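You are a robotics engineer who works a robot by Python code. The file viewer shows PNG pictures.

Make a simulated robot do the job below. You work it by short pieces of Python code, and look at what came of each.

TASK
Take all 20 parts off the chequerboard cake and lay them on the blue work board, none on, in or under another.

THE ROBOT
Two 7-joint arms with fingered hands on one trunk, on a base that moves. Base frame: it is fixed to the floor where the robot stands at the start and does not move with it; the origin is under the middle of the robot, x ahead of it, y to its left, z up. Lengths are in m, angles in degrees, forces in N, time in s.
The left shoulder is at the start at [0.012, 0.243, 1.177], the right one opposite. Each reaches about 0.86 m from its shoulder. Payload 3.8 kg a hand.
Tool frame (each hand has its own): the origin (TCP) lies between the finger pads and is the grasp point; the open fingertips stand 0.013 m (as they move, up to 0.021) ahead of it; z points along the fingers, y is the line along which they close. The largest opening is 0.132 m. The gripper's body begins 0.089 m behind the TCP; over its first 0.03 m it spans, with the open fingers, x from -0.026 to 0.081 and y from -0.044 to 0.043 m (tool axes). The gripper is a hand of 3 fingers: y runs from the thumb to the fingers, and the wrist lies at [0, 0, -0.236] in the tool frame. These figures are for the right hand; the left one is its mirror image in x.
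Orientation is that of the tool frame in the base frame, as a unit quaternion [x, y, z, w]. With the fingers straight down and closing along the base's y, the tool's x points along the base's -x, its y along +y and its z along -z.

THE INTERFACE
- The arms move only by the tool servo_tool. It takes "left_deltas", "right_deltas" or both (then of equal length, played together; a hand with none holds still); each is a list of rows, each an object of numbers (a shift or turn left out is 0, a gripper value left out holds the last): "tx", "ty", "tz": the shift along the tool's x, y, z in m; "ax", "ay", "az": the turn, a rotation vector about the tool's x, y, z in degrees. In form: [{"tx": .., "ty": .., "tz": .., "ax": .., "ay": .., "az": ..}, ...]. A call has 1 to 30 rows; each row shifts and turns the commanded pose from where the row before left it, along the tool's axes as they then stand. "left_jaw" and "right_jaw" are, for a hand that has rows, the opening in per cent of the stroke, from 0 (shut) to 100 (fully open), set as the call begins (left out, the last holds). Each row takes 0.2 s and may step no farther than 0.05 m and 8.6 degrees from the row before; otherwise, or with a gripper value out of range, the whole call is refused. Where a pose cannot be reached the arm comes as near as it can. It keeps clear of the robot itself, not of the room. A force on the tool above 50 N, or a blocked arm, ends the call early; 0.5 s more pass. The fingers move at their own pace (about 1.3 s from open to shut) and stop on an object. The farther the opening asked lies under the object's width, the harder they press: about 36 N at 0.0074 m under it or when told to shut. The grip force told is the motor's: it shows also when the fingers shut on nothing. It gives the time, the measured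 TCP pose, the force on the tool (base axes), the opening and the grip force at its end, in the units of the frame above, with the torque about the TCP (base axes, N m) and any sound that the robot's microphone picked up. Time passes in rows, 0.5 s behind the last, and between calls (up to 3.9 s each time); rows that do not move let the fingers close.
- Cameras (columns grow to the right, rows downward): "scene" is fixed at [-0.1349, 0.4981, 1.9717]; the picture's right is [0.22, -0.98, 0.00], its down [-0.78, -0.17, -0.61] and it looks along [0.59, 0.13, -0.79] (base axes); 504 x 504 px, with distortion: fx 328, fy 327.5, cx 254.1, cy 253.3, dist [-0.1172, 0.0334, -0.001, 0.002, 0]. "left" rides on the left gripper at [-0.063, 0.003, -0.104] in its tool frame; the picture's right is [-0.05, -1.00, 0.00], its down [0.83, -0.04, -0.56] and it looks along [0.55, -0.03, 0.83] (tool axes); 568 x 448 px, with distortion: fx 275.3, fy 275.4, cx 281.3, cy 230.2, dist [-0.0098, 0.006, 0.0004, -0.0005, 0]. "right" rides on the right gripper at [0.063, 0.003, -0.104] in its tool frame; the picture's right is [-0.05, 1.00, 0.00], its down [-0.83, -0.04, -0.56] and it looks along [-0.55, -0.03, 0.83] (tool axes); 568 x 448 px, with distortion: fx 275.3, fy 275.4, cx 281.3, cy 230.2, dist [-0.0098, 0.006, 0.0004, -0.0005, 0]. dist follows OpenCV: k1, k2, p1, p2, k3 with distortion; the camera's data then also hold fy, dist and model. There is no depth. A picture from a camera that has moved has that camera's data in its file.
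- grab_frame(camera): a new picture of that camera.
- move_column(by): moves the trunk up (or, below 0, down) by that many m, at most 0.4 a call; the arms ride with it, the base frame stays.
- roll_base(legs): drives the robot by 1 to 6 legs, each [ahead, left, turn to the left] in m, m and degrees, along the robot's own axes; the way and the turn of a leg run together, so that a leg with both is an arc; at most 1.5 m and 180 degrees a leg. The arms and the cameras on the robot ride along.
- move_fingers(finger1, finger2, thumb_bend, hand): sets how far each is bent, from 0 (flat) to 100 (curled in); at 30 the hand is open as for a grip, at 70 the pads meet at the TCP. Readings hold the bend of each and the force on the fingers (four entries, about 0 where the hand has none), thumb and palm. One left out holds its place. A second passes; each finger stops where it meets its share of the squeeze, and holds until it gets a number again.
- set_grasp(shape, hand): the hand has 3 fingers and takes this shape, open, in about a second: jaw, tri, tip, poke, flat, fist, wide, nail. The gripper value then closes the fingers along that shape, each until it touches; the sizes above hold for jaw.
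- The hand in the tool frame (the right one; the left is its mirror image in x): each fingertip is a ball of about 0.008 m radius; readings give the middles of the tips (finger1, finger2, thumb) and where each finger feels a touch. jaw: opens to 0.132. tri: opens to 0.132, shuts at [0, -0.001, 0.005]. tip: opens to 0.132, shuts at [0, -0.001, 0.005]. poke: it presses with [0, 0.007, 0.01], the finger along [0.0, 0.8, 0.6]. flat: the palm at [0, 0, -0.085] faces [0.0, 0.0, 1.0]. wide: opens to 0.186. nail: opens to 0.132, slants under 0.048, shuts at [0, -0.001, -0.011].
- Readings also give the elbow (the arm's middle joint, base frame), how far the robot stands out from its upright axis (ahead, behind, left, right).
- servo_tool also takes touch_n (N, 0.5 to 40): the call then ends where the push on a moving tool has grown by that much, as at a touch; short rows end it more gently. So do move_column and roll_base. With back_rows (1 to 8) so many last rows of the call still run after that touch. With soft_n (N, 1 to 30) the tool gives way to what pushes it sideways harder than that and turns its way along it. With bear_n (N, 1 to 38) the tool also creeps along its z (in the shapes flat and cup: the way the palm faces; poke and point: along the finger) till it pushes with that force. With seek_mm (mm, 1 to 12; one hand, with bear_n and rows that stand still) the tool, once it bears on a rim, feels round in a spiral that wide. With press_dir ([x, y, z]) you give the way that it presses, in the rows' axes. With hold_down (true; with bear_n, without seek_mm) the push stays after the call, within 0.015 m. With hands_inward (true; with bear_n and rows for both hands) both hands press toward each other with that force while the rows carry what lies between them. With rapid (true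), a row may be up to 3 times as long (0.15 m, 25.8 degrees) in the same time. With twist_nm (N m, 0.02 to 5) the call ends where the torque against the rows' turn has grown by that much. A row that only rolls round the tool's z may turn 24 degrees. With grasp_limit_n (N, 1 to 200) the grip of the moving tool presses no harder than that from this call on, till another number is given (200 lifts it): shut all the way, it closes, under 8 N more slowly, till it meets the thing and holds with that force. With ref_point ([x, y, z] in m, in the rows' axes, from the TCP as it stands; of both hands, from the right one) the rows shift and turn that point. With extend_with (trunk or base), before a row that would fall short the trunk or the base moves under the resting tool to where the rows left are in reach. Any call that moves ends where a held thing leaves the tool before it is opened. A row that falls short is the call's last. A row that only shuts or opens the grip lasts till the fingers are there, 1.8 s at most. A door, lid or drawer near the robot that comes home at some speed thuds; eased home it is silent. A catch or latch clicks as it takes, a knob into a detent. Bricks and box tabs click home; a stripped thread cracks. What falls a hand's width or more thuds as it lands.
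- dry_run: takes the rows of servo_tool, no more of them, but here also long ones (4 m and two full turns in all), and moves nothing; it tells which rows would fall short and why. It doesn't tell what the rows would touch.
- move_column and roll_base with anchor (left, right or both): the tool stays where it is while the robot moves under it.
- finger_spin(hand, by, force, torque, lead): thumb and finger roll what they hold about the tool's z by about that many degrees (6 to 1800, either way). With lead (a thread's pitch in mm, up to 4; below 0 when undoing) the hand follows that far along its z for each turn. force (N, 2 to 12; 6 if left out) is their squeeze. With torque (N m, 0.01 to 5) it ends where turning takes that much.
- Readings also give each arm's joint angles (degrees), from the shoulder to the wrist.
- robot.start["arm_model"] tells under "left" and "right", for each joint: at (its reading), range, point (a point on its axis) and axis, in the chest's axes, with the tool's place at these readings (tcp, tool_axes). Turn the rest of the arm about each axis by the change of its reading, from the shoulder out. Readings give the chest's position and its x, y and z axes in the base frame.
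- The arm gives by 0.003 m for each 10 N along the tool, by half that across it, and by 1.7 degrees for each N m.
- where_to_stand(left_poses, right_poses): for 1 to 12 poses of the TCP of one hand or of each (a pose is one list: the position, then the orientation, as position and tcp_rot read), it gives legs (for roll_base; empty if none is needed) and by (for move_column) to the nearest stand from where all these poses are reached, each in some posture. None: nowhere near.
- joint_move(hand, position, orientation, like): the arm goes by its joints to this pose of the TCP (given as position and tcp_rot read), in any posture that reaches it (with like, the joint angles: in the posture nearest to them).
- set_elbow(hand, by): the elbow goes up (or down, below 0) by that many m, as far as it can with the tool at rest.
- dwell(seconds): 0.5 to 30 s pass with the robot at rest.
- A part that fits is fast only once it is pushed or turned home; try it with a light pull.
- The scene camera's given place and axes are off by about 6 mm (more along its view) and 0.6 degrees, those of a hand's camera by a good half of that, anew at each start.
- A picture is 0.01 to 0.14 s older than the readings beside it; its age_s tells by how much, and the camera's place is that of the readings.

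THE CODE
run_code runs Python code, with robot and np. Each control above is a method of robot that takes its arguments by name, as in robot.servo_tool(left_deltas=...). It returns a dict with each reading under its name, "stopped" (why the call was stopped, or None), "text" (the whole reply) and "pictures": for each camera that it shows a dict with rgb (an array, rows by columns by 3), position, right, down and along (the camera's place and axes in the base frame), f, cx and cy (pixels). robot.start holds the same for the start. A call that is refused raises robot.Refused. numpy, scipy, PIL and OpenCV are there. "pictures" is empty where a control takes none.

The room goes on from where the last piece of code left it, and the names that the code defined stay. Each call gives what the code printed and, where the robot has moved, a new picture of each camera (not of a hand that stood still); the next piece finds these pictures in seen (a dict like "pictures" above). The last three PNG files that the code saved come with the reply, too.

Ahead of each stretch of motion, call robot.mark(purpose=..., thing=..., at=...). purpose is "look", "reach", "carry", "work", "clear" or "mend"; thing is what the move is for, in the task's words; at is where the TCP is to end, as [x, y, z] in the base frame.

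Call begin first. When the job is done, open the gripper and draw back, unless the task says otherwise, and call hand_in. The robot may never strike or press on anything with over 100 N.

Request:
begin()

```text
The code runs in /workdir/runs/start0.
time: 0.0
left_position: [0.3365, 0.5155, 1.1616]
left_tcp_rot: [0.0, 1.0, -0.001, 0.0]
left_force: [-0.2, -0.3, 1.0]
left_torque: [-0.02, -0.02, -0.02]
left_finger_gap: 0.1316
left_gripper_force: 0.1
left_shape: jaw
left_bend: [30.0, 30.0, 30.0]
left_finger forces: [0.0, 0.1, 0.0, 0.1, 0.0, 0.0]
left_fingertips: [[-0.0115, 0.0742, 0.0051], [0.0114, 0.0742, 0.0055], [0.0, -0.075, 0.0042]]
left_joint angles: [16.3, 115.7, 6.0, 90.8, -63.8, 102.3, -81.8]
left_elbow: [0.0501, 0.5317, 1.3195]
right_position: [0.4381, 0.0373, 1.0391]
right_tcp_rot: [0.0, 1.0, 0.0, 0.001]
right_force: [0.6, 0.5, -0.1]
right_torque: [0.01, 0.02, 0.0]
right_finger_gap: 0.1321
right_gripper_force: 0.0
right_shape: jaw
right_bend: [30.0, 30.0, 30.0]
right_finger forces: [0.0, 0.1, 0.0, 0.0, 0.0, 0.0]
right_fingertips: [[0.0119, 0.0732, 0.0051], [-0.0124, 0.0741, 0.0048], [0.0001, -0.0749, 0.0041]]
right_joint angles: [103.5, 28.9, -69.5, 85.1, 97.5, -95.3, -11.5]
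right_elbow: [0.3488, -0.2446, 1.2479]
trunk travel left (down, up): [-0.477, 0.005]
robot x, y, heading: [-0.0005, -0.0007, -0.2]
stands out: [0.48, 0.28, 0.601, 0.319]
chest position: [-0.013, -0.0001, 1.1783]
chest axes: [[0.9894, 0.0, -0.1449], [0.0, 1.0, 0.0], [0.1449, 0.0, 0.9894]]
at 0 s; pictures: scene, right, left
```

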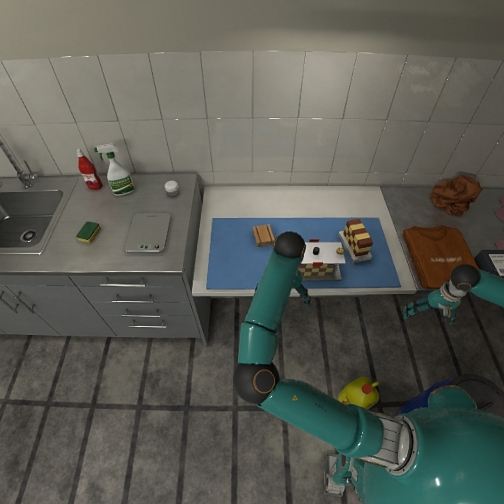

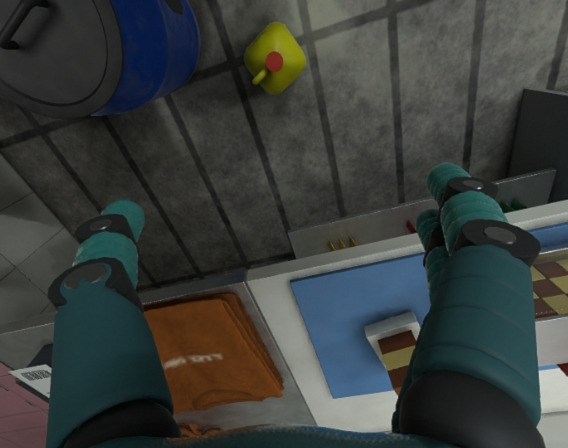

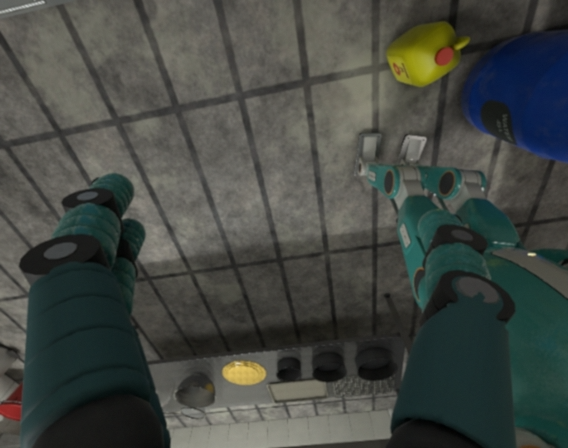

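```python
from PIL import Image
import cv2
print(robot.start.keys())
for k,v in robot.start['pictures'].items():
    print(k,{a:b for a,b in v.items() if a!='rgb'})
im=robot.start['pictures']['scene']['rgb']
Image.fromarray(im[170:310,190:430]).resize((1440,840),Image.BICUBIC).save('a.png')
Image.fromarray(robot.start['pictures']['right']['rgb']).resize((1136,896),Image.BICUBIC).save('b.png')
print(robot.start['arm_model'])
```

```text
dict_keys(['stopped', 'text', 'time', 'left_position', 'left_tcp_rot', 'left_force', 'left_torque', 'left_finger_gap', 'left_gripper_force', 'left_shape', 'left_bend', 'left_finger forces', 'left_fingertips', 'left_joint angles', 'left_elbow', 'right_position', 'right_tcp_rot', 'right_force', 'right_torque', 'right_finger_gap', 'right_gripper_force', 'right_shape', 'right_bend', 'right_finger forces', 'right_fingertips', 'right_joint angles', 'right_elbow', 'trunk travel left (down, up)', 'robot x, y, heading', 'stands out', 'chest position', 'chest axes', 'pictures', 'arm_model'])
scene {'position': array([-0.1349,  0.4981,  1.9717]), 'right': array([ 0.216 , -0.9764,  0.    ]), 'down': array([-0.7761, -0.1717, -0.6068]), 'along': array([ 0.5924,  0.1311, -0.7949]), 'f': 328.0, 'cx': 254.1, 'cy': 253.3, 'fy': 327.5, 'dist': array([-0.1172,  0.0334, -0.001 ,  0.002 ,  0.    ]), 'model': 'radial', 'age_s': 0.098}
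right {'position': array([0.3747, 0.0417, 1.1424]), 'right': array([ 5.170e-02,  9.986e-01, -7.000e-04]), 'down': array([ 0.831 , -0.0426,  0.5546]), 'along': array([ 0.5538, -0.0293, -0.8321]), 'f': 275.3, 'cx': 281.3, 'cy': 230.2, 'fy': 275.4, 'dist': array([-0.0098,  0.006 ,  0.0004, -0.0005,  0.    ]), 'model': 'radial', 'age_s': 0.094}
left {'position': array([0.3992, 0.5183, 1.2665]), 'right': array([ 0.0507, -0.9987,  0.0012]), 'down': array([-0.8308, -0.0415,  0.555 ]), 'along': array([-0.5543, -0.0291, -0.8319]), 'f': 275.3, 'cx': 281.3, 'cy': 230.2, 'fy': 275.4, 'dist': array([-0.0098,  0.006 ,  0.0004, -0.0005,  0.    ]), 'model': 'radial', 'age_s': 0.113}
{'left': {'at': [16.26, 115.65, 6.01, 90.77, -63.78, 102.28, -81.84], 'range': [[-66.0, 170.0], [-23.0, 147.0], [-147.0, 147.0], [2.0, 144.0], [-164.0, 164.0], [-115.0, 115.0], [-172.0, 172.0]], 'point': [[0.02, 0.1739, 0.0], [0.0257, 0.2427, 0.0008], [0.0217, 0.33, 0.0421], [0.0398, 0.5301, 0.1491], [0.1272, 0.5436, 0.1952], [0.3146, 0.5155, 0.2662], [0.3226, 0.5155, 0.2118]], 'axis': [[0.0, -0.9553, -0.2955], [0.96, -0.0827, 0.2675], [0.0412, -0.9032, -0.4273], [0.3759, 0.4102, -0.8309], [-0.9262, 0.1386, -0.3506], [0.1403, 0.9899, 0.0205], [-0.1449, 0.0, 0.9894]], 'slides': [False, False, False, False, False, False, False], 'tcp': [0.3489, 0.5155, 0.0323], 'tool_axes': [[-0.9894, 0.0, -0.1449], [0.0, 1.0, 0.0], [0.1449, 0.0, -0.9894]]}, 'right': {'at': [103.54, 28.91, -69.46, 85.14, 97.51, -95.32, -11.47], 'range': [[-66.0, 170.0], [-23.0, 147.0], [-147.0, 147.0], [2.0, 144.0], [-164.0, 164.0], [-115.0, 115.0], [-172.0, 172.0]], 'point': [[0.02, -0.1739, 0.0], [0.0398, -0.2355, 0.024], [0.1319, -0.2477, 0.051], [0.3498, -0.2469, 0.1169], [0.395, -0.1602, 0.1363], [0.4321, 0.0372, 0.1608], [0.4401, 0.0372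, 0.1064]], 'axis': [[0.0, -0.9553, 0.2955], [0.234, -0.2873, -0.9288], [0.952, -0.1264, 0.279], [-0.2885, -0.0641, 0.9553], [0.1831, 0.9757, 0.1207], [0.9695, -0.1996, 0.1425], [0.1454, 0.0, -0.9894]], 'slides': [False, False, False, False, False, False, False], 'tcp': [0.4665, 0.0372, -0.0731], 'tool_axes': [[-0.9894, 0.0007, -0.1454], [0.0007, 1.0, 0.0001], [0.1454, 0.0, -0.9894]]}}
at 0 s; pictures: a.png, b.png
```

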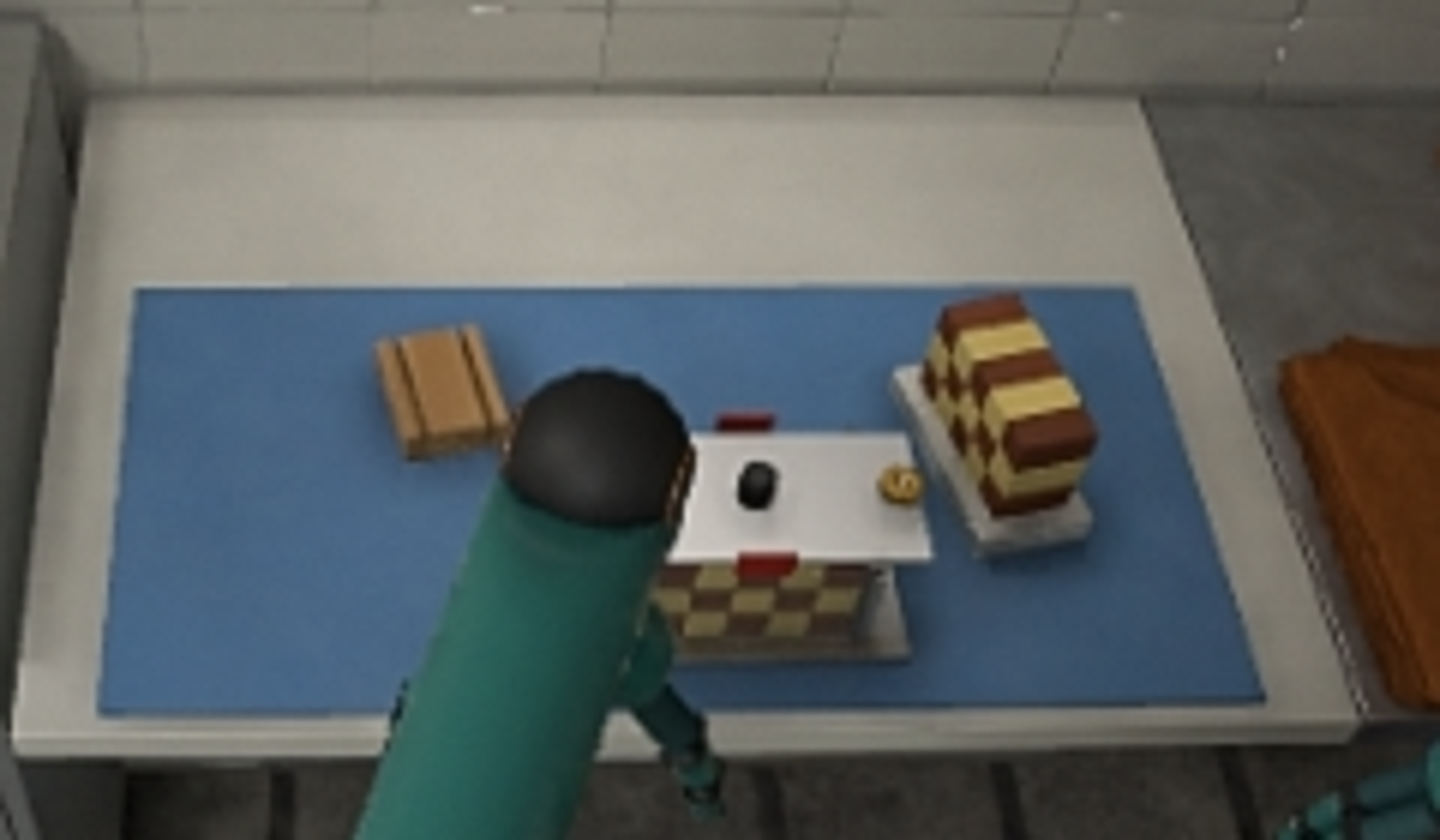

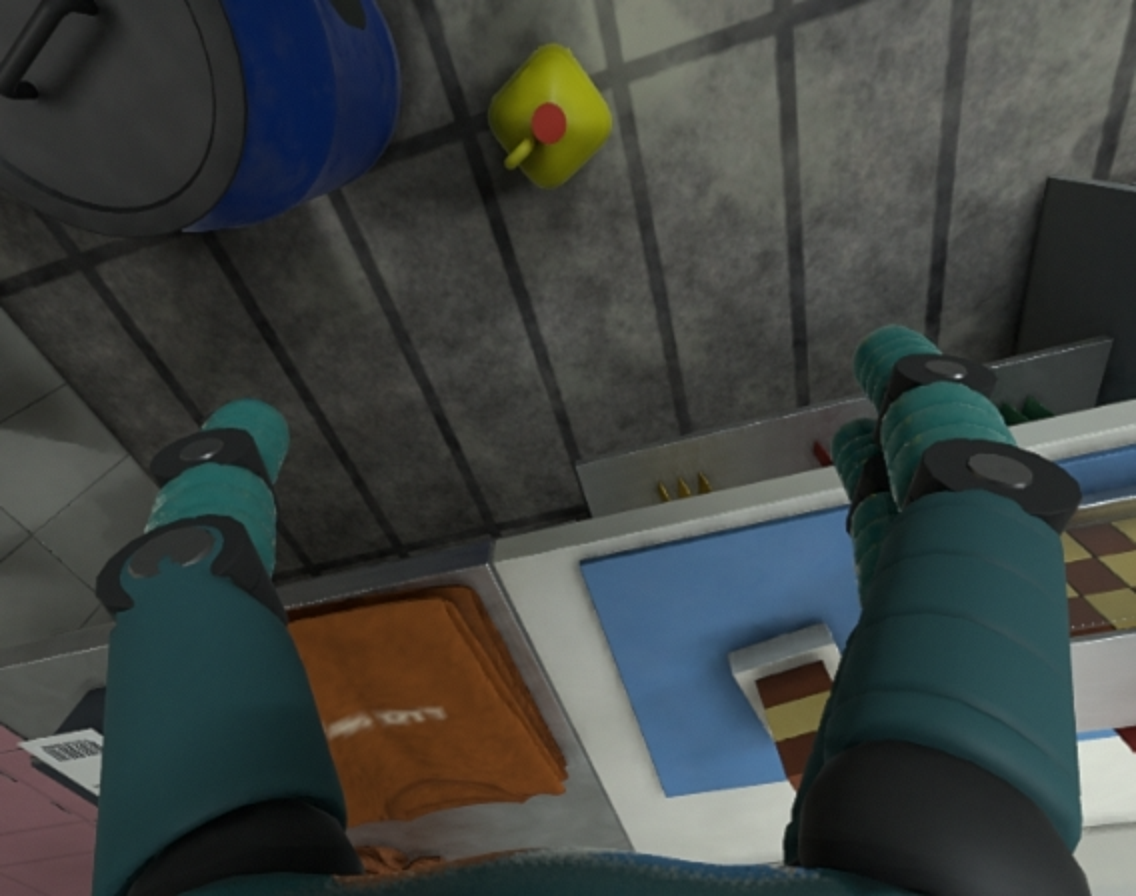

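```python
from scipy.spatial.transform import Rotation as Rot
def ray(p,u,v):
    K=np.array([[p['f'],0,p['cx']],[0,p['fy'],p['cy']],[0,0,1.]])
    x,y=cv2.undistortPoints(np.array([[[u,v]]],float),K,np.array(p['dist']))[0,0]
    d=x*np.array(p['right'])+y*np.array(p['down'])+np.array(p['along'])
    return np.array(p['position']),d/np.linalg.norm(d)
def onz(p,u,v,z):
    o,d=ray(p,u,v); return o+d*(z-o[2])/d[2]
def proj(p,P):
    P=np.atleast_2d(P)-np.array(p['position'])
    c=np.stack([P@p['right'],P@p['down'],P@p['along']],1)
    K=np.array([[p['f'],0,p['cx']],[0,p['fy'],p['cy']],[0,0,1.]])
    return cv2.projectPoints(c,np.zeros(3),np.zeros(3),K,np.array(p['dist']))[0][:,0]
def tri(obs):
    A=np.zeros((3,3));b=np.zeros(3);R=[]
    for p,u,v in obs:
        o,d=ray(p,u,v);M=np.eye(3)-np.outer(d,d);A+=M;b+=M@o;R.append((o,M))
    X=np.linalg.solve(A,b)
    return X,[np.linalg.norm(M@(X-o)) for o,M in R]
def avg(cam,n=6):
    ps=[]
    for i in range(n):
        r=robot.grab_frame(camera=cam); ps.append(r['pictures'][cam])
    p=dict(ps[-1]); p['rgb']=np.mean([q['rgb'].astype(float) for q in ps],0).round().astype(np.uint8)
    return p
def crop(p,x0,y0,x1,y1,s,name,gamma=1,grid=True):
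    im=p['rgb'][y0:y1,x0:x1]
    im=(255*(im/255.)**gamma).astype(np.uint8)
    im=cv2.resize(im,None,fx=s,fy=s,interpolation=cv2.INTER_CUBIC)
    if grid:
        st=10 if (x1-x0)<200 else 20 if (x1-x0)<400 else 50
        for x in range((x0//st+1)*st,x1,st):
            X=int((x-x0+.5)*s);cv2.line(im,(X,0),(X,8),(255,255,0),1);cv2.putText(im,str(x),(X-12,20),0,.4,(255,255,0),1)
        for y in range((y0//st+1)*st,y1,st):
            Y=int((y-y0+.5)*s);cv2.line(im,(0,Y),(8,Y),(255,255,0),1);cv2.putText(im,str(y),(10,Y+4),0,.4,(255,255,0),1)
    Image.fromarray(im).save(name)
S0=avg('scene');R0=avg('right')
np.set_printoptions(precision=4,suppress=True)
def s6(x,y): return 190+x/6-.5,170+y/6-.5
print(tri([(S0,*s6(1266,699)),(R0,581/2-.5,562/2-.5)]))
print(tri([(S0,*s6(1133,288)),(R0,667/2-.5,796/2-.5)]))
print(tri([(S0,*s6(1356,716)),(R0,492/2-.5,562/2-.5)]))
crop(S0,280,205,390,300,10,'a.png',.8)
crop(R0,340,200,568,448,4,'b.png',.7)
print(robot.grab_frame(camera='scene')['text'])
```

```text
(array([0.7083, 0.0403, 0.7941]), [np.float64(0.002742389147925067), np.float64(0.002742389147924935)])
(array([1.0862, 0.1338, 0.8098]), [np.float64(0.004803689240377867), np.float64(0.0048036892403777644)])
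(array([ 0.7317, -0.0411,  0.7628]), [np.float64(0.005417841950750173), np.float64(0.005417841950750033)])
taken
at 0 s; pictures: a.png, b.png
```

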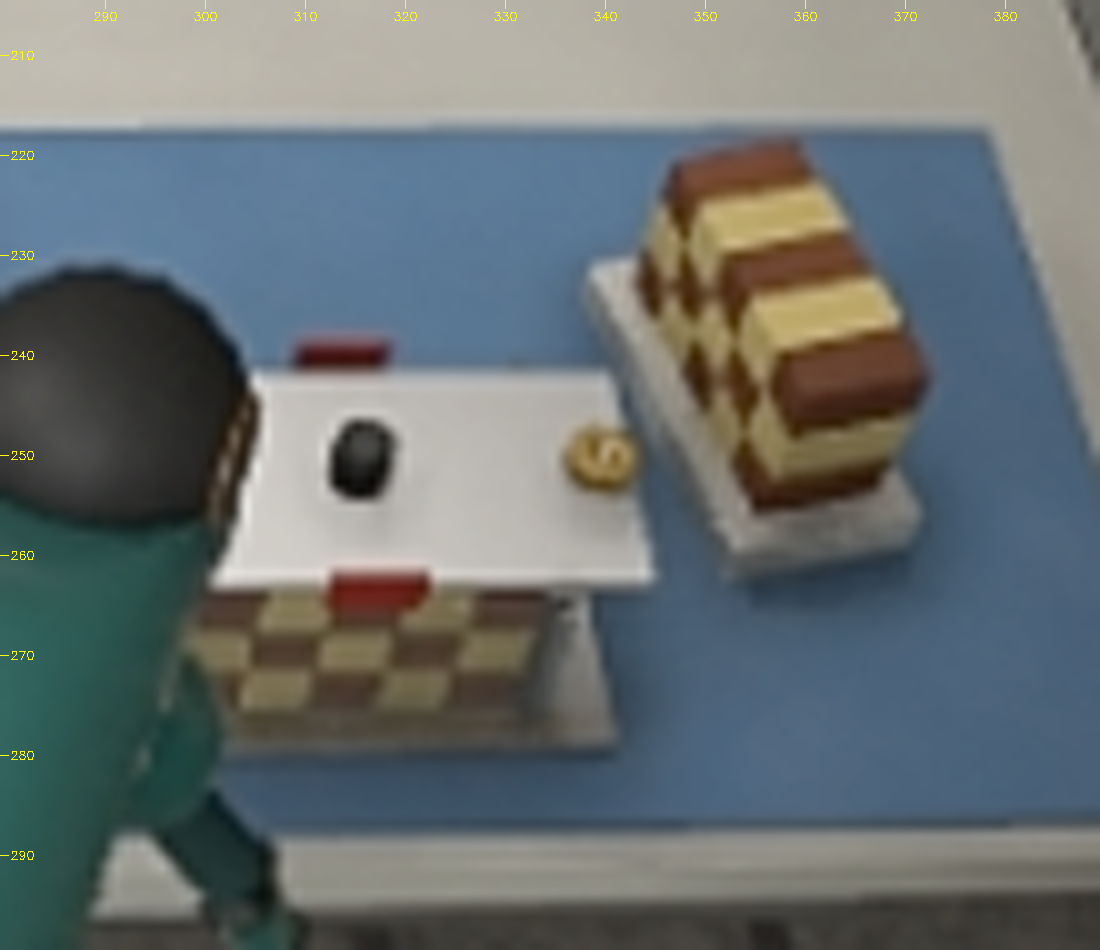

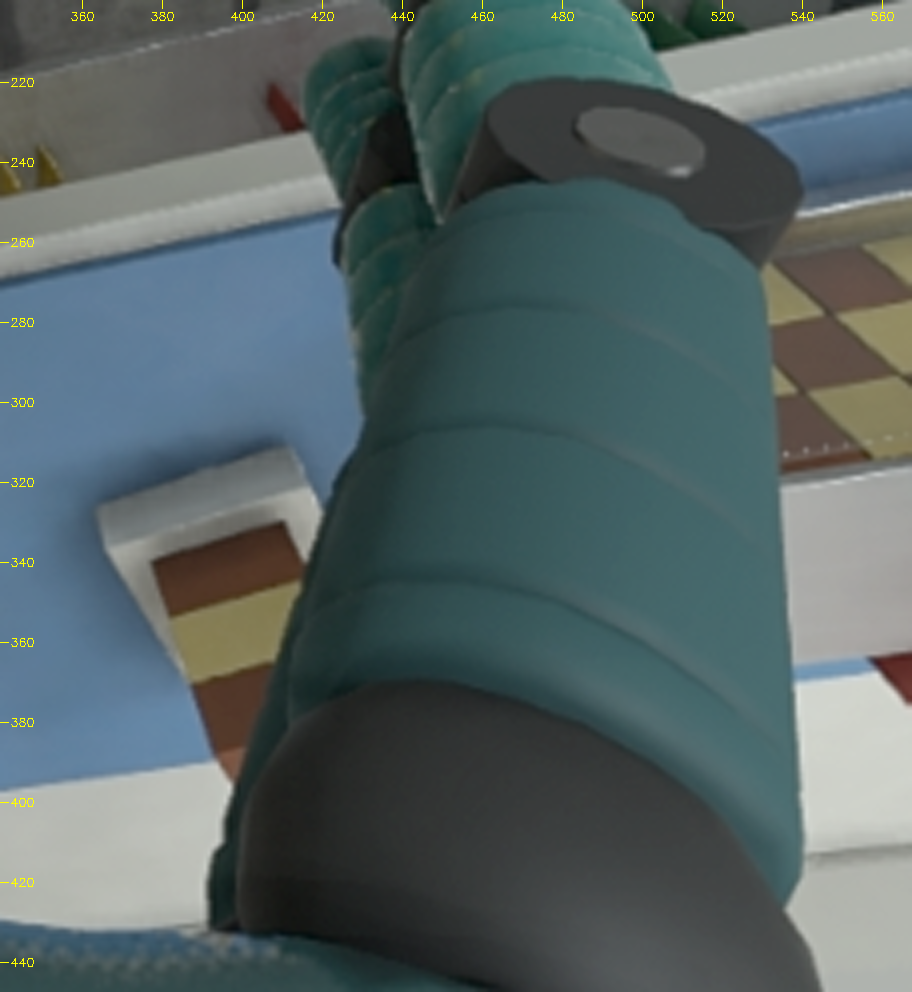

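```python
z=0.80
for n,(x,y) in dict(bFL=(99,714),bFR=(1266,699),bBR=(1133,288),bBL=(135,290),tFL=(12,735),tFR=(1356,716),tBL=(88,97),rackFL=(407,459),rackFR=(510,445)).items():
    print(n,onz(S0,*s6(x,y),z))
for n,(x,y,z) in dict(baseFR=(341,279.5,.8),modelFL=(353,262,.8),modelFR=(370.5,258.5,.8),modelBL=(338,231,.82),lidFR=(345,262.5,.92),lidBR=(340.5,241.5,.92),knob=(316,248.5,.95),nut=(340,249.5,.935),tabF=(317.5,262,.94),tabB=(314,238.8,.94)).items():
    print(n,onz(S0,x,y,z))
for n,(x,y) in dict(canister=(360,393),barrel=(450,400)).items():
    print(n,onz(S0,x,y,0.1))
print(tri([(S0,376,384),(R0,274,61)]))
crop(S0,320,340,504,504,5,'a.png',.7)
crop(S0,240,210,300,260,14,'b.png',.8)
```

```text
bFL [0.5143 0.8474 0.8   ]
bFR [0.7011 0.0444 0.8   ]
bBR [1.0916 0.1351 0.8   ]
bBL [0.9081 0.9411 0.8   ]
tFL [0.4846 0.9013 0.8   ]
tFR [ 0.7  -0.02  0.8 ]
tBL [1.1281 1.0532 0.8   ]
rackFL [0.7826 0.686  0.8   ]
rackFR [0.8131 0.6118 0.8   ]
baseFR [0.6807 0.299  0.8   ]
modelFL [0.7855 0.2517 0.8   ]
modelFR [0.8223 0.174  0.8   ]
modelBL [0.9371 0.3322 0.82  ]
lidFR [0.6818 0.3085 0.92  ]
lidBR [0.7873 0.3327 0.92  ]
knob [0.7031 0.4315 0.95  ]
nut [0.7314 0.3346 0.935 ]
tabF [0.6455 0.4182 0.94  ]
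tabB [0.7604 0.4442 0.94  ]
canister [0.4323 0.0229 0.1   ]
barrel [ 0.4854 -0.4844  0.1   ]
(array([0.4004, 0.0231, 0.3932]), [np.float64(0.00022657261207086353), np.float64(0.0002265726120708154)])
at 0 s; pictures: a.png, b.png
```

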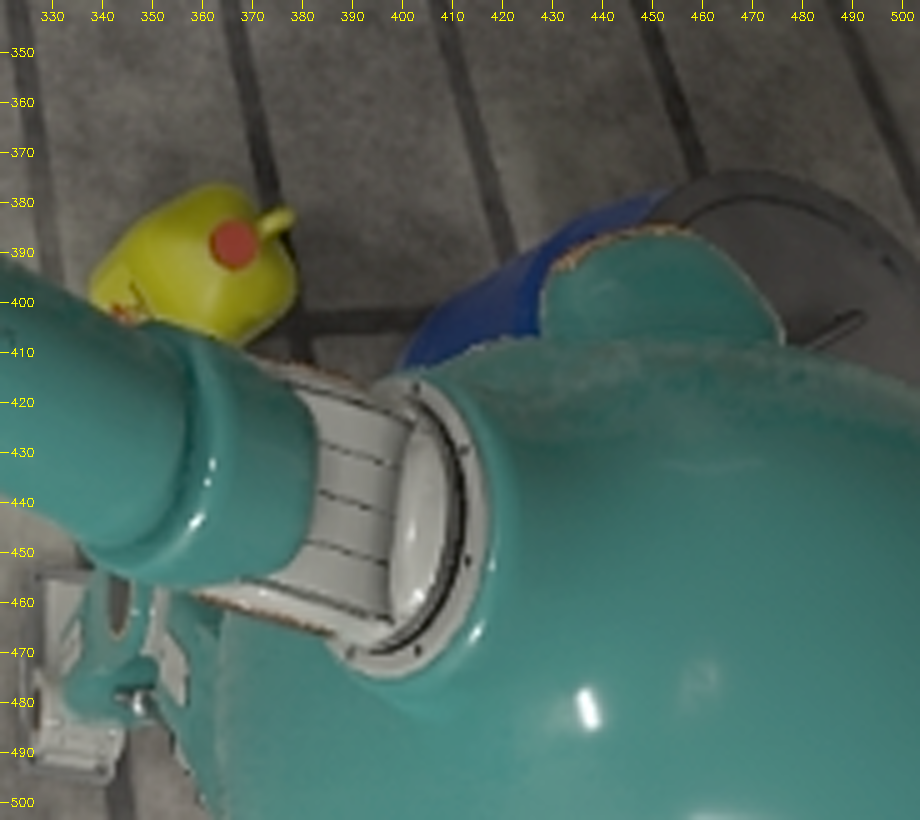

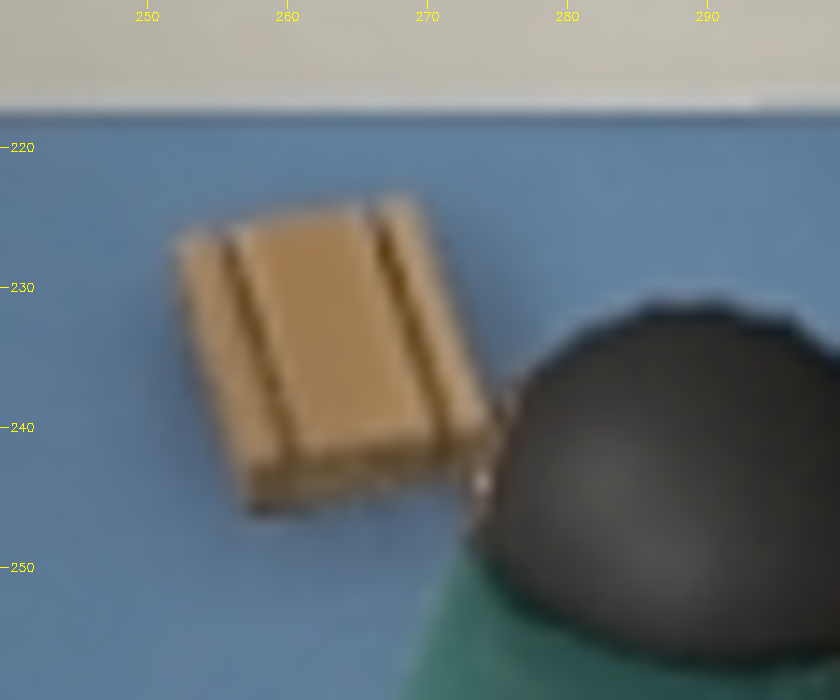

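```python
from scipy.optimize import least_squares
AM=robot.start['arm_model']
def fk(h,q,allp=False):
    m=AM[h];R=np.eye(3);t=np.zeros(3);pts=[]
    for i in range(7):
        p=np.array(m['point'][i]);a=np.array(m['axis'][i]);a=a/np.linalg.norm(a)
        pts.append(R@p+t)
        Ri=Rot.from_rotvec(a*np.radians(q[i]-m['at'][i])).as_matrix()
        t=t+R@(p-Ri@p);R=R@Ri
    P=R@np.array(m['tcp'])+t;Rt=R@np.array(m['tool_axes']).T
    return (P,Rt,np.array(pts)) if allp else (P,Rt)
st=robot.start
Cp=np.array(st['chest position']);Cr=np.array(st['chest axes']).T
for h in ['left','right']:
    P,Rt,pts=fk(h,st[h+'_joint angles'],True);print(Cr@P+Cp,st[h+'_position']);print((Cr@pts.T).T+Cp)
print(onz(st['pictures']['left'],370,145,0.02),onz(st['pictures']['left'],413,147,0.02),onz(S0,333,474,0.02))
crop(st['pictures']['left'],320,0,568,300,4,'a.png',.7)
```

```text
[0.3368 0.5154 1.1601] [0.3365, 0.5155, 1.1616]
[[0.0068 0.1738 1.1754]
 [0.0126 0.2426 1.1754]
 [0.0146 0.3299 1.2169]
 [0.0479 0.5299 1.3203]
 [0.1411 0.5433 1.3533]
 [0.3367 0.5151 1.3964]
 [0.3368 0.5151 1.3415]]
[0.4381 0.037  1.0379] [0.4381, 0.0373, 1.0391]
[[ 0.0068 -0.174   1.1754]
 [ 0.0299 -0.2356  1.1963]
 [ 0.1249 -0.2478  1.2096]
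 [ 0.3501 -0.247   1.243 ]
 [ 0.3977 -0.1603  1.2556]
 [ 0.4381  0.037   1.2743]
 [ 0.4381  0.037   1.2193]]
[0.0512 0.0975 0.02  ] [ 0.0525 -0.1002  0.02  ] [0.0116 0.1177 0.02  ]
at 0 s; pictures: a.png
```

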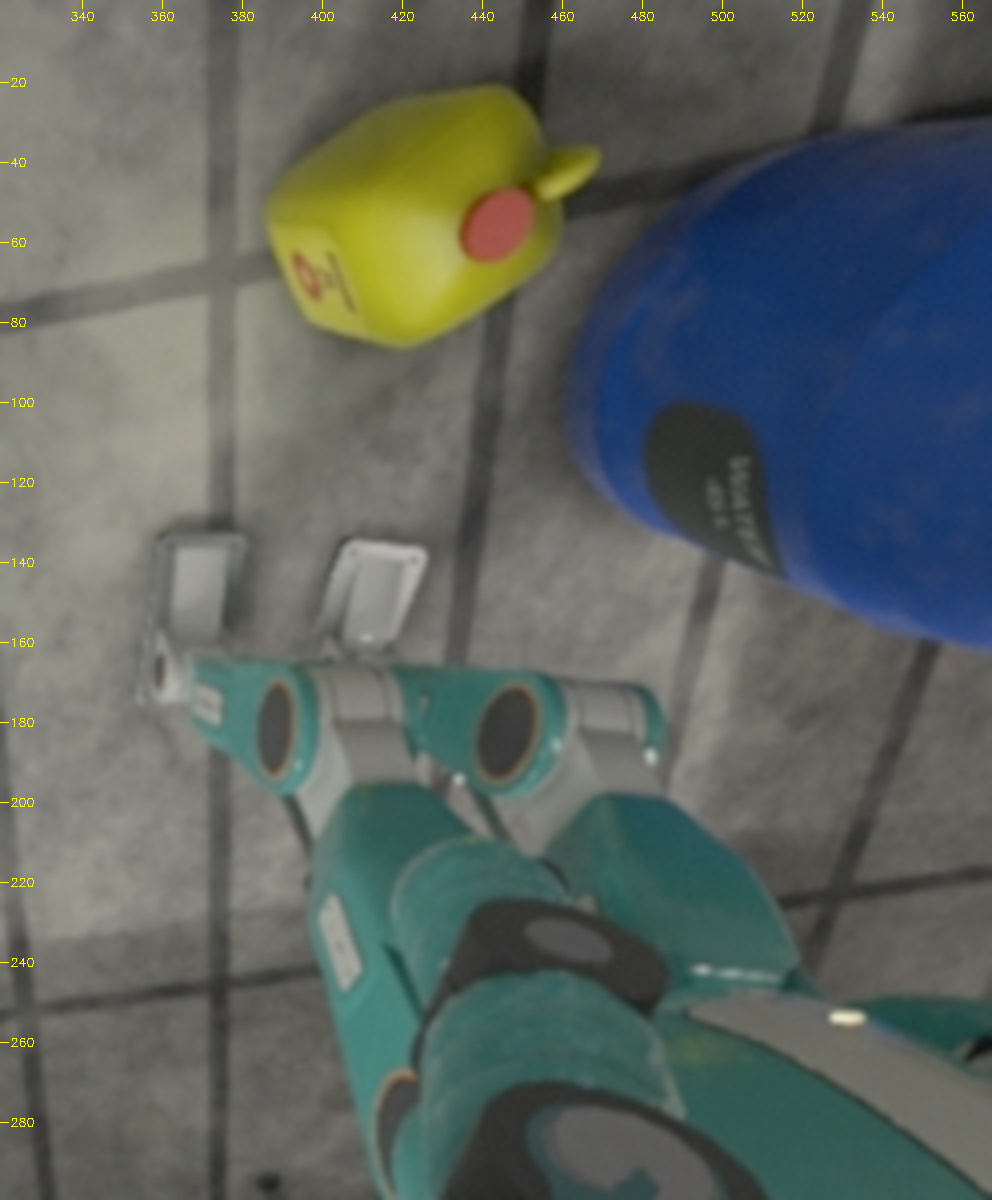

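```python
def ik(h,P,R,q0=None,n=6,seed=0):
    m=AM[h];lo,hi=np.array(m['range']).T
    rng=np.random.default_rng(seed);best=[]
    def f(q):
        p,r=fk(h,q);return np.r_[(p-P)*100,Rot.from_matrix(r@R.T).as_rotvec()*20,0.0005*(q-(lo+hi)/2)]
    for i in range(n):
        s=np.clip(q0,lo+1,hi-1) if (i==0 and q0 is not None) else lo+(hi-lo)*rng.uniform(.2,.8,7)
        r=least_squares(f,s,bounds=(lo,hi),max_nfev=40)
        e=np.linalg.norm(r.fun[:6]);best.append((e,r.x))
        if e<.05:break
    return min(best,key=lambda a:a[0])
def Rdown(yaw):  # tool y points along heading yaw (deg), fingers down
    a=np.radians(yaw);y=np.array([np.cos(a),np.sin(a),0]);z=np.array([0,0,-1.]);return np.stack([np.cross(y,z),y,z],1)
import time;t=time.time()
for h,pts in [('right',[(-.115,-.04,.82),(-.115,-.04,1.05),(.1,-.1,.82),(.15,-.1,.82),(-.15,-.35,.82)]),('left',[(-.115,-.04,.82),(-.115,-.04,1.05),(.1,.3,.82),(.15,.35,.82),(-.15,.35,.82),(-.15,.15,.82)])]:
  for X,Y,Z in pts:
    for yaw in (0,180):
        P=np.array([X+.47,Y,Z]);e,q=ik(h,Cr.T@(P-Cp),Cr.T@Rdown(yaw),st[h+'_joint angles'],n=2)
        print(h,X,Y,Z,yaw,round(e,2),q.round())
print(time.time()-t)
```

```text
right -0.115 -0.04 0.82 0 0.0 [ 69.  34. -70. 110.  67. -91.  87.]
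right -0.115 -0.04 0.82 180 0.0 [ 71.  35. -72. 110.  68. -89. -92.]
right -0.115 -0.04 1.05 0 0.0 [100.  45. -65. 113. 102. -96.  91.]
right -0.115 -0.04 1.05 180 0.0 [  88.   37.  -50.  113.   95. -110.  -86.]
right 0.1 -0.1 0.82 0 0.0 [ 72.  24. -52.  56.  62. -90.  41.]
right 0.1 -0.1 0.82 180 0.0 [  81.   28.  -74.   57.   81.  -79. -136.]
right 0.15 -0.1 0.82 0 0.0 [ 83.  10. -45.  20.  57. -83.  22.]
right 0.15 -0.1 0.82 180 0.01 [  83.   11.  -49.   20.   61.  -82. -158.]
right -0.15 -0.35 0.82 0 0.0 [ 40.  86. -54. 125.  75. -71.  51.]
right -0.15 -0.35 0.82 180 0.0 [  44.   87.  -58.  125.   75.  -70. -129.]
left -0.115 -0.04 0.82 0 0.0 [ 73.  21. -72.  99.  67. -92.  90.]
left -0.115 -0.04 0.82 180 0.0 [ 102.   22. -104.   99.  -89.   59.   96.]
left -0.115 -0.04 1.05 0 0.0 [114.  34. -79. 102. 108. -85.  91.]
left -0.115 -0.04 1.05 180 0.0 [121.  35. -87. 103. -66.  78.  89.]
left 0.1 0.3 0.82 0 0.0 [  78.   51.  -81.   63.  -88.   73. -153.]
left 0.1 0.3 0.82 180 0.0 [ 75.  51. -74.  63. -93.  76.  27.]
left 0.15 0.35 0.82 0 0.25 [  92.   32. -147.   24.  -16.   66.  172.]
left 0.15 0.35 0.82 180 0.0 [ 81.  39. -84.  28. -79.  74.   4.]
left -0.15 0.35 0.82 0 0.0 [  41.   86.  -54.  125. -105.   71. -129.]
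left -0.15 0.35 0.82 180 0.0 [  32.   83.  -44.  124. -107.   76.   49.]
left -0.15 0.15 0.82 0 0.0 [  70.   57.  -80.  127. -110.   79.  -93.]
left -0.15 0.15 0.82 180 0.0 [  58.   53.  -65.  126. -114.   91.   82.]
3.949234962463379
at 0 s; pictures: none, as the robot has not moved
```

```python
TH=np.radians(13.1);O=np.array([.804,.492,0]);RT=Rot.from_euler('z',TH).as_matrix()
def W(X,Y=None,Z=None):
    v=np.array([X,Y,Z],float) if Y is not None else np.array(X,float)
    return v@RT.T+O
def T(P): return (np.array(P,float)-O)@RT
last=robot.start
def show(r,h=('left','right')):
    global last;last=r
    print('t',r['time'],'stopped',r['stopped'])
    for k in h:
        if k+'_position' in r:
            print(k,'T',T(r[k+'_position']),'F',r[k+'_force'],'tq',r[k+'_torque'],'gap',r[k+'_finger_gap'],'gf',r[k+'_gripper_force'],'q',r[k+'_joint angles'])
robot.mark(purpose='reach',thing='chequerboard cake',at=list(W(-.24,-.04,1.04)))
r=robot.roll_base(legs=[[0.185,0.24,13.3]])
print(r['text']);show(r)
```

```text
time: 4.2
left_position: [0.3485, 0.5772, 1.1622]
left_tcp_rot: [-0.023, 1.0, 0.0, 0.0]
left_force: [-0.7, -0.9, 0.8]
left_torque: [0.03, -0.01, -0.03]
left_finger_gap: 0.1316
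left_gripper_force: 0.0
left_shape: jaw
left_bend: [30.0, 30.0, 30.0]
left_finger forces: [0.1, 0.0, 0.0, 0.1, 0.1, 0.0]
left_fingertips: [[-0.0115, 0.0742, 0.0051], [0.0114, 0.0742, 0.0055], [0.0, -0.075, 0.0042]]
left_joint angles: [16.3, 115.7, 6.0, 90.8, -63.8, 102.3, -81.8]
left_elbow: [0.0618, 0.5782, 1.3227]
right_position: [0.4693, 0.1041, 1.04]
right_tcp_rot: [-0.022, 1.0, 0.0, 0.0]
right_force: [-0.4, 0.4, 1.0]
right_torque: [-0.01, -0.01, -0.02]
right_finger_gap: 0.1321
right_gripper_force: 0.0
right_shape: jaw
right_bend: [30.0, 30.0, 30.0]
right_finger forces: [0.0, 0.0, 0.1, 0.0, 0.0, 0.1]
right_fingertips: [[0.0119, 0.0732, 0.0051], [-0.0124, 0.0741, 0.0048], [0.0001, -0.0749, 0.0041]]
right_joint angles: [103.5, 28.9, -69.5, 85.1, 97.5, -95.3, -11.5]
right_elbow: [0.3981, -0.1814, 1.2455]
trunk travel left (down, up): [-0.477, 0.005]
robot x, y, heading: [0.0325, 0.0524, 2.6]
stands out: [0.481, 0.28, 0.601, 0.319]
chest position: [0.0224, 0.0473, 1.1804]
chest axes: [[0.9885, 0.0442, -0.1449], [-0.0447, 0.999, 0.0], [0.1448, 0.0065, 0.9894]]
stops so far: 1
stopped in leg 1: the robot was blocked (the scanner: something stands in the base's way); the commanded pose is now the measured one
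t 4.2 stopped stopped in leg 1: the robot was blocked (the scanner: something stands in the base's way); the commanded pose is now the measured one
left T [-0.4243  0.1862  1.1622] F [-0.7, -0.9, 0.8] tq [0.03, -0.01, -0.03] gap 0.1316 gf 0.0 q [16.3, 115.7, 6.0, 90.8, -63.8, 102.3, -81.8]
right T [-0.4139 -0.3019  1.04  ] F [-0.4, 0.4, 1.0] tq [-0.01, -0.01, -0.02] gap 0.1321 gf 0.0 q [103.5, 28.9, -69.5, 85.1, 97.5, -95.3, -11.5]
at 4 s; pictures: scene, right, left
```

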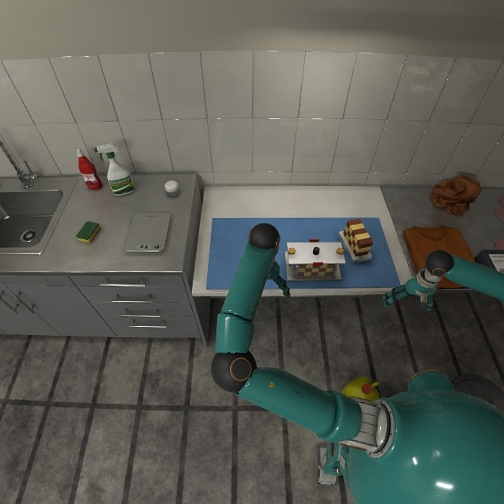

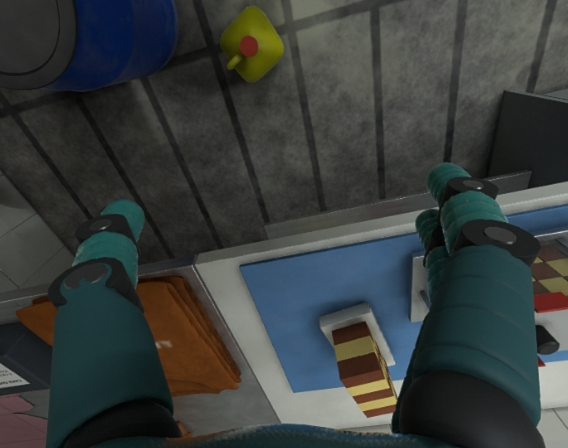

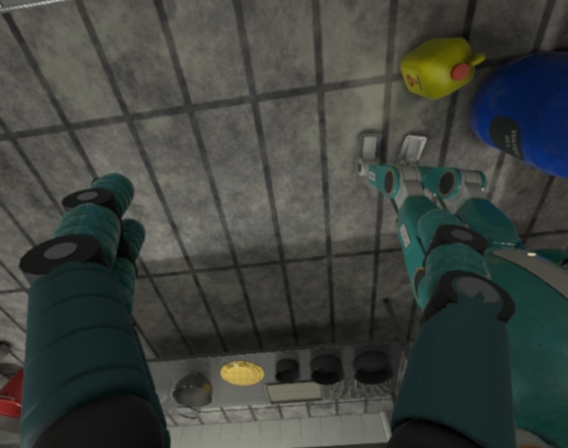

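```python
S1=avg('scene');R1=avg('right');L1=avg('left')
print('cap',tri([(S1,366,388.5),(R1,248,46),(L1,460,72),(R0,274,61)]))
print('can floor',onz(L1,408,80,0.02),onz(L1,402,62,0.02),onz(L1,420,42,0.02))
for u,v in [(221,45),(252,7),(284,42),(256,82)]: print(onz(R1,u,v,.28))
crop(S1,275,225,355,295,12,'a.png',.8)
crop(R1,300,200,568,448,4,'b.png',.7)
```

```text
cap (array([0.405 , 0.024 , 0.2776]), [np.float64(0.014540687593216611), np.float64(0.0062371418707287615), np.float64(0.004914734492482365), np.float64(0.004076661401252438)])
can floor [0.3531 0.0667 0.02  ] [0.4106 0.1114 0.02  ] [0.4795 0.0656 0.02  ]
[ 0.4025 -0.0523  0.28  ]
[0.3256 0.0338 0.28  ]
[0.3973 0.1121 0.28  ]
[0.4889 0.034  0.28  ]
at 4 s; pictures: a.png, b.png
```

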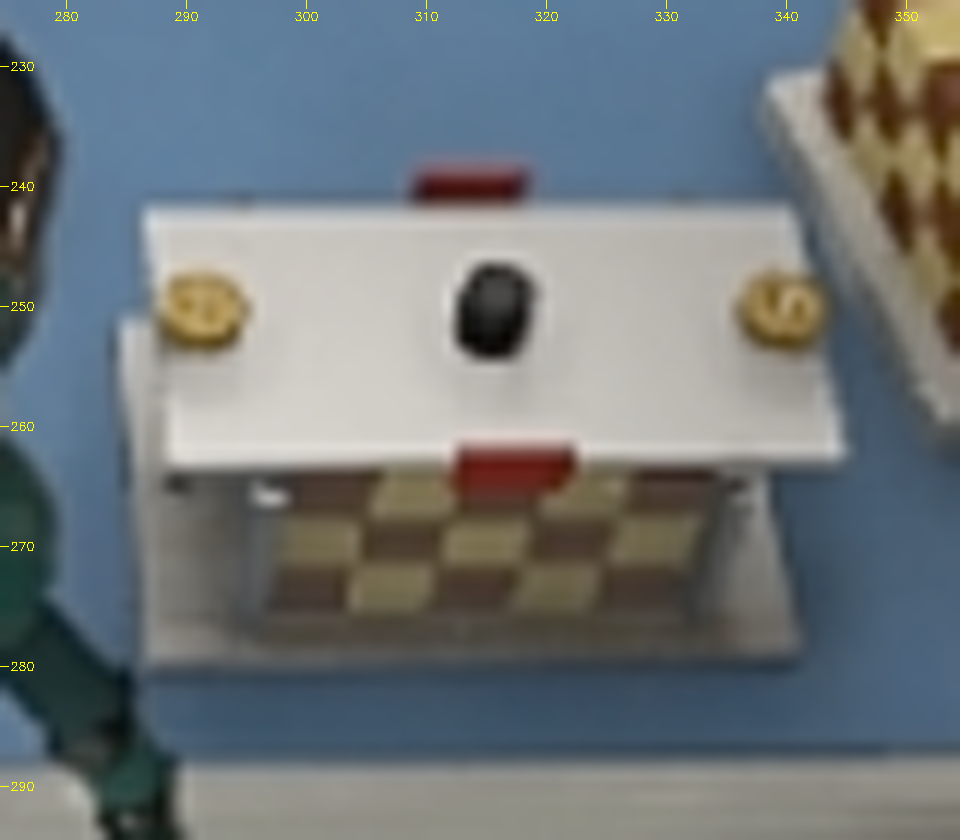

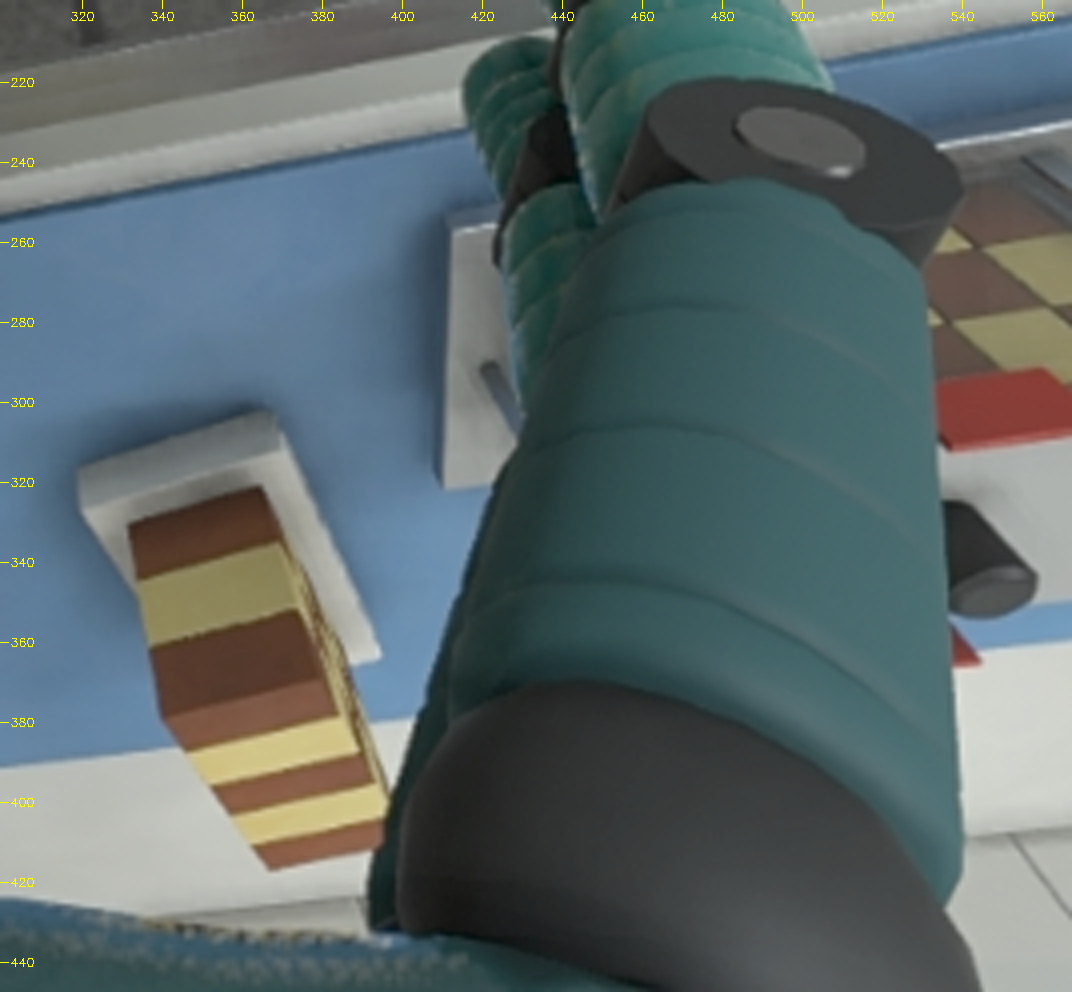

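```python
def legs_to(pts):
    x,y,h=last['robot x, y, heading'];L=[]
    for X,Y,H in pts:
        dh=H-h;a=np.radians(h+dh/2);d=np.array([X-x,Y-y])
        L.append([float(d[0]*np.cos(a)+d[1]*np.sin(a)),float(-d[0]*np.sin(a)+d[1]*np.cos(a)),float(dh)]);x,y,h=X,Y,H
    return L
L=legs_to([(0.025,0.20,7),(0.12,0.35,13.1)]);print(L)
robot.mark(purpose='reach',thing='chequerboard cake',at=list(W(-.26,.05,1.04)))
r=robot.roll_base(legs=L);show(r);print(r['robot x, y, heading'])
```

```text
[[0.004877153231478485, 0.14770992985021922, 4.4], [0.11971843268418161, 0.13112016197230336, 6.1]]
t 8.2 stopped None
left T [-0.3534  0.5181  1.1628] F [0.2, 0.1, -0.9] tq [0.02, 0.0, 0.01] gap 0.1316 gf 0.1 q [16.3, 115.7, 6.0, 90.8, -63.8, 102.3, -81.8]
right T [-0.257   0.0395  1.0411] F [-0.3, 0.3, 0.1] tq [0.0, -0.01, -0.02] gap 0.1321 gf 0.1 q [103.5, 28.9, -69.5, 85.1, 97.5, -95.3, -11.5]
[0.126, 0.338, 12.5]
at 8 s; pictures: scene, right, left
```

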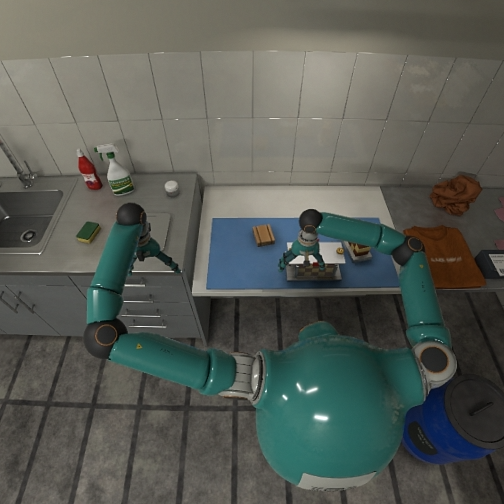

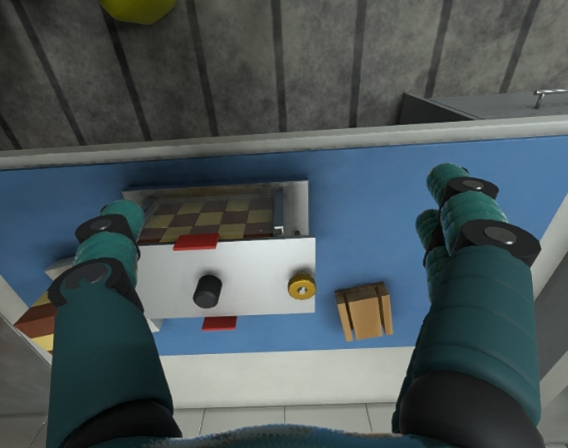

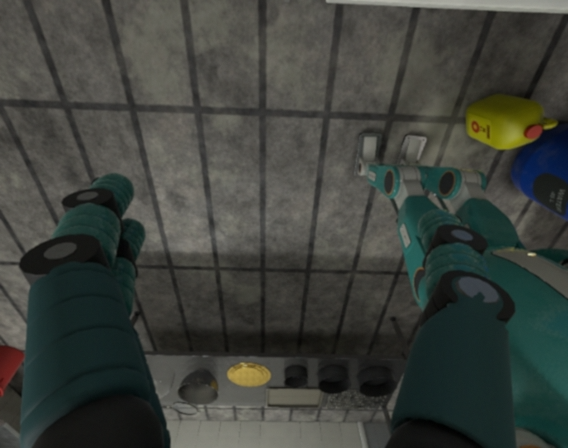

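```python
S2=avg('scene');R2=avg('right')
crop(R2,110,170,330,345,6,'a.png',.7)
crop(R2,270,255,410,360,8,'b.png',.7)
print({k:v for k,v in R2.items() if k!='rgb'})
```

```text
{'position': array([0.4842, 0.4616, 1.1429]), 'right': array([-0.1642,  0.9864,  0.0002]), 'down': array([0.8198, 0.1363, 0.5562]), 'along': array([ 0.5487,  0.0915, -0.831 ]), 'f': 275.3, 'cx': 281.3, 'cy': 230.2, 'fy': 275.4, 'dist': array([-0.0098,  0.006 ,  0.0004, -0.0005,  0.    ]), 'model': 'radial', 'age_s': 0.101}
at 8 s; pictures: a.png, b.png
```

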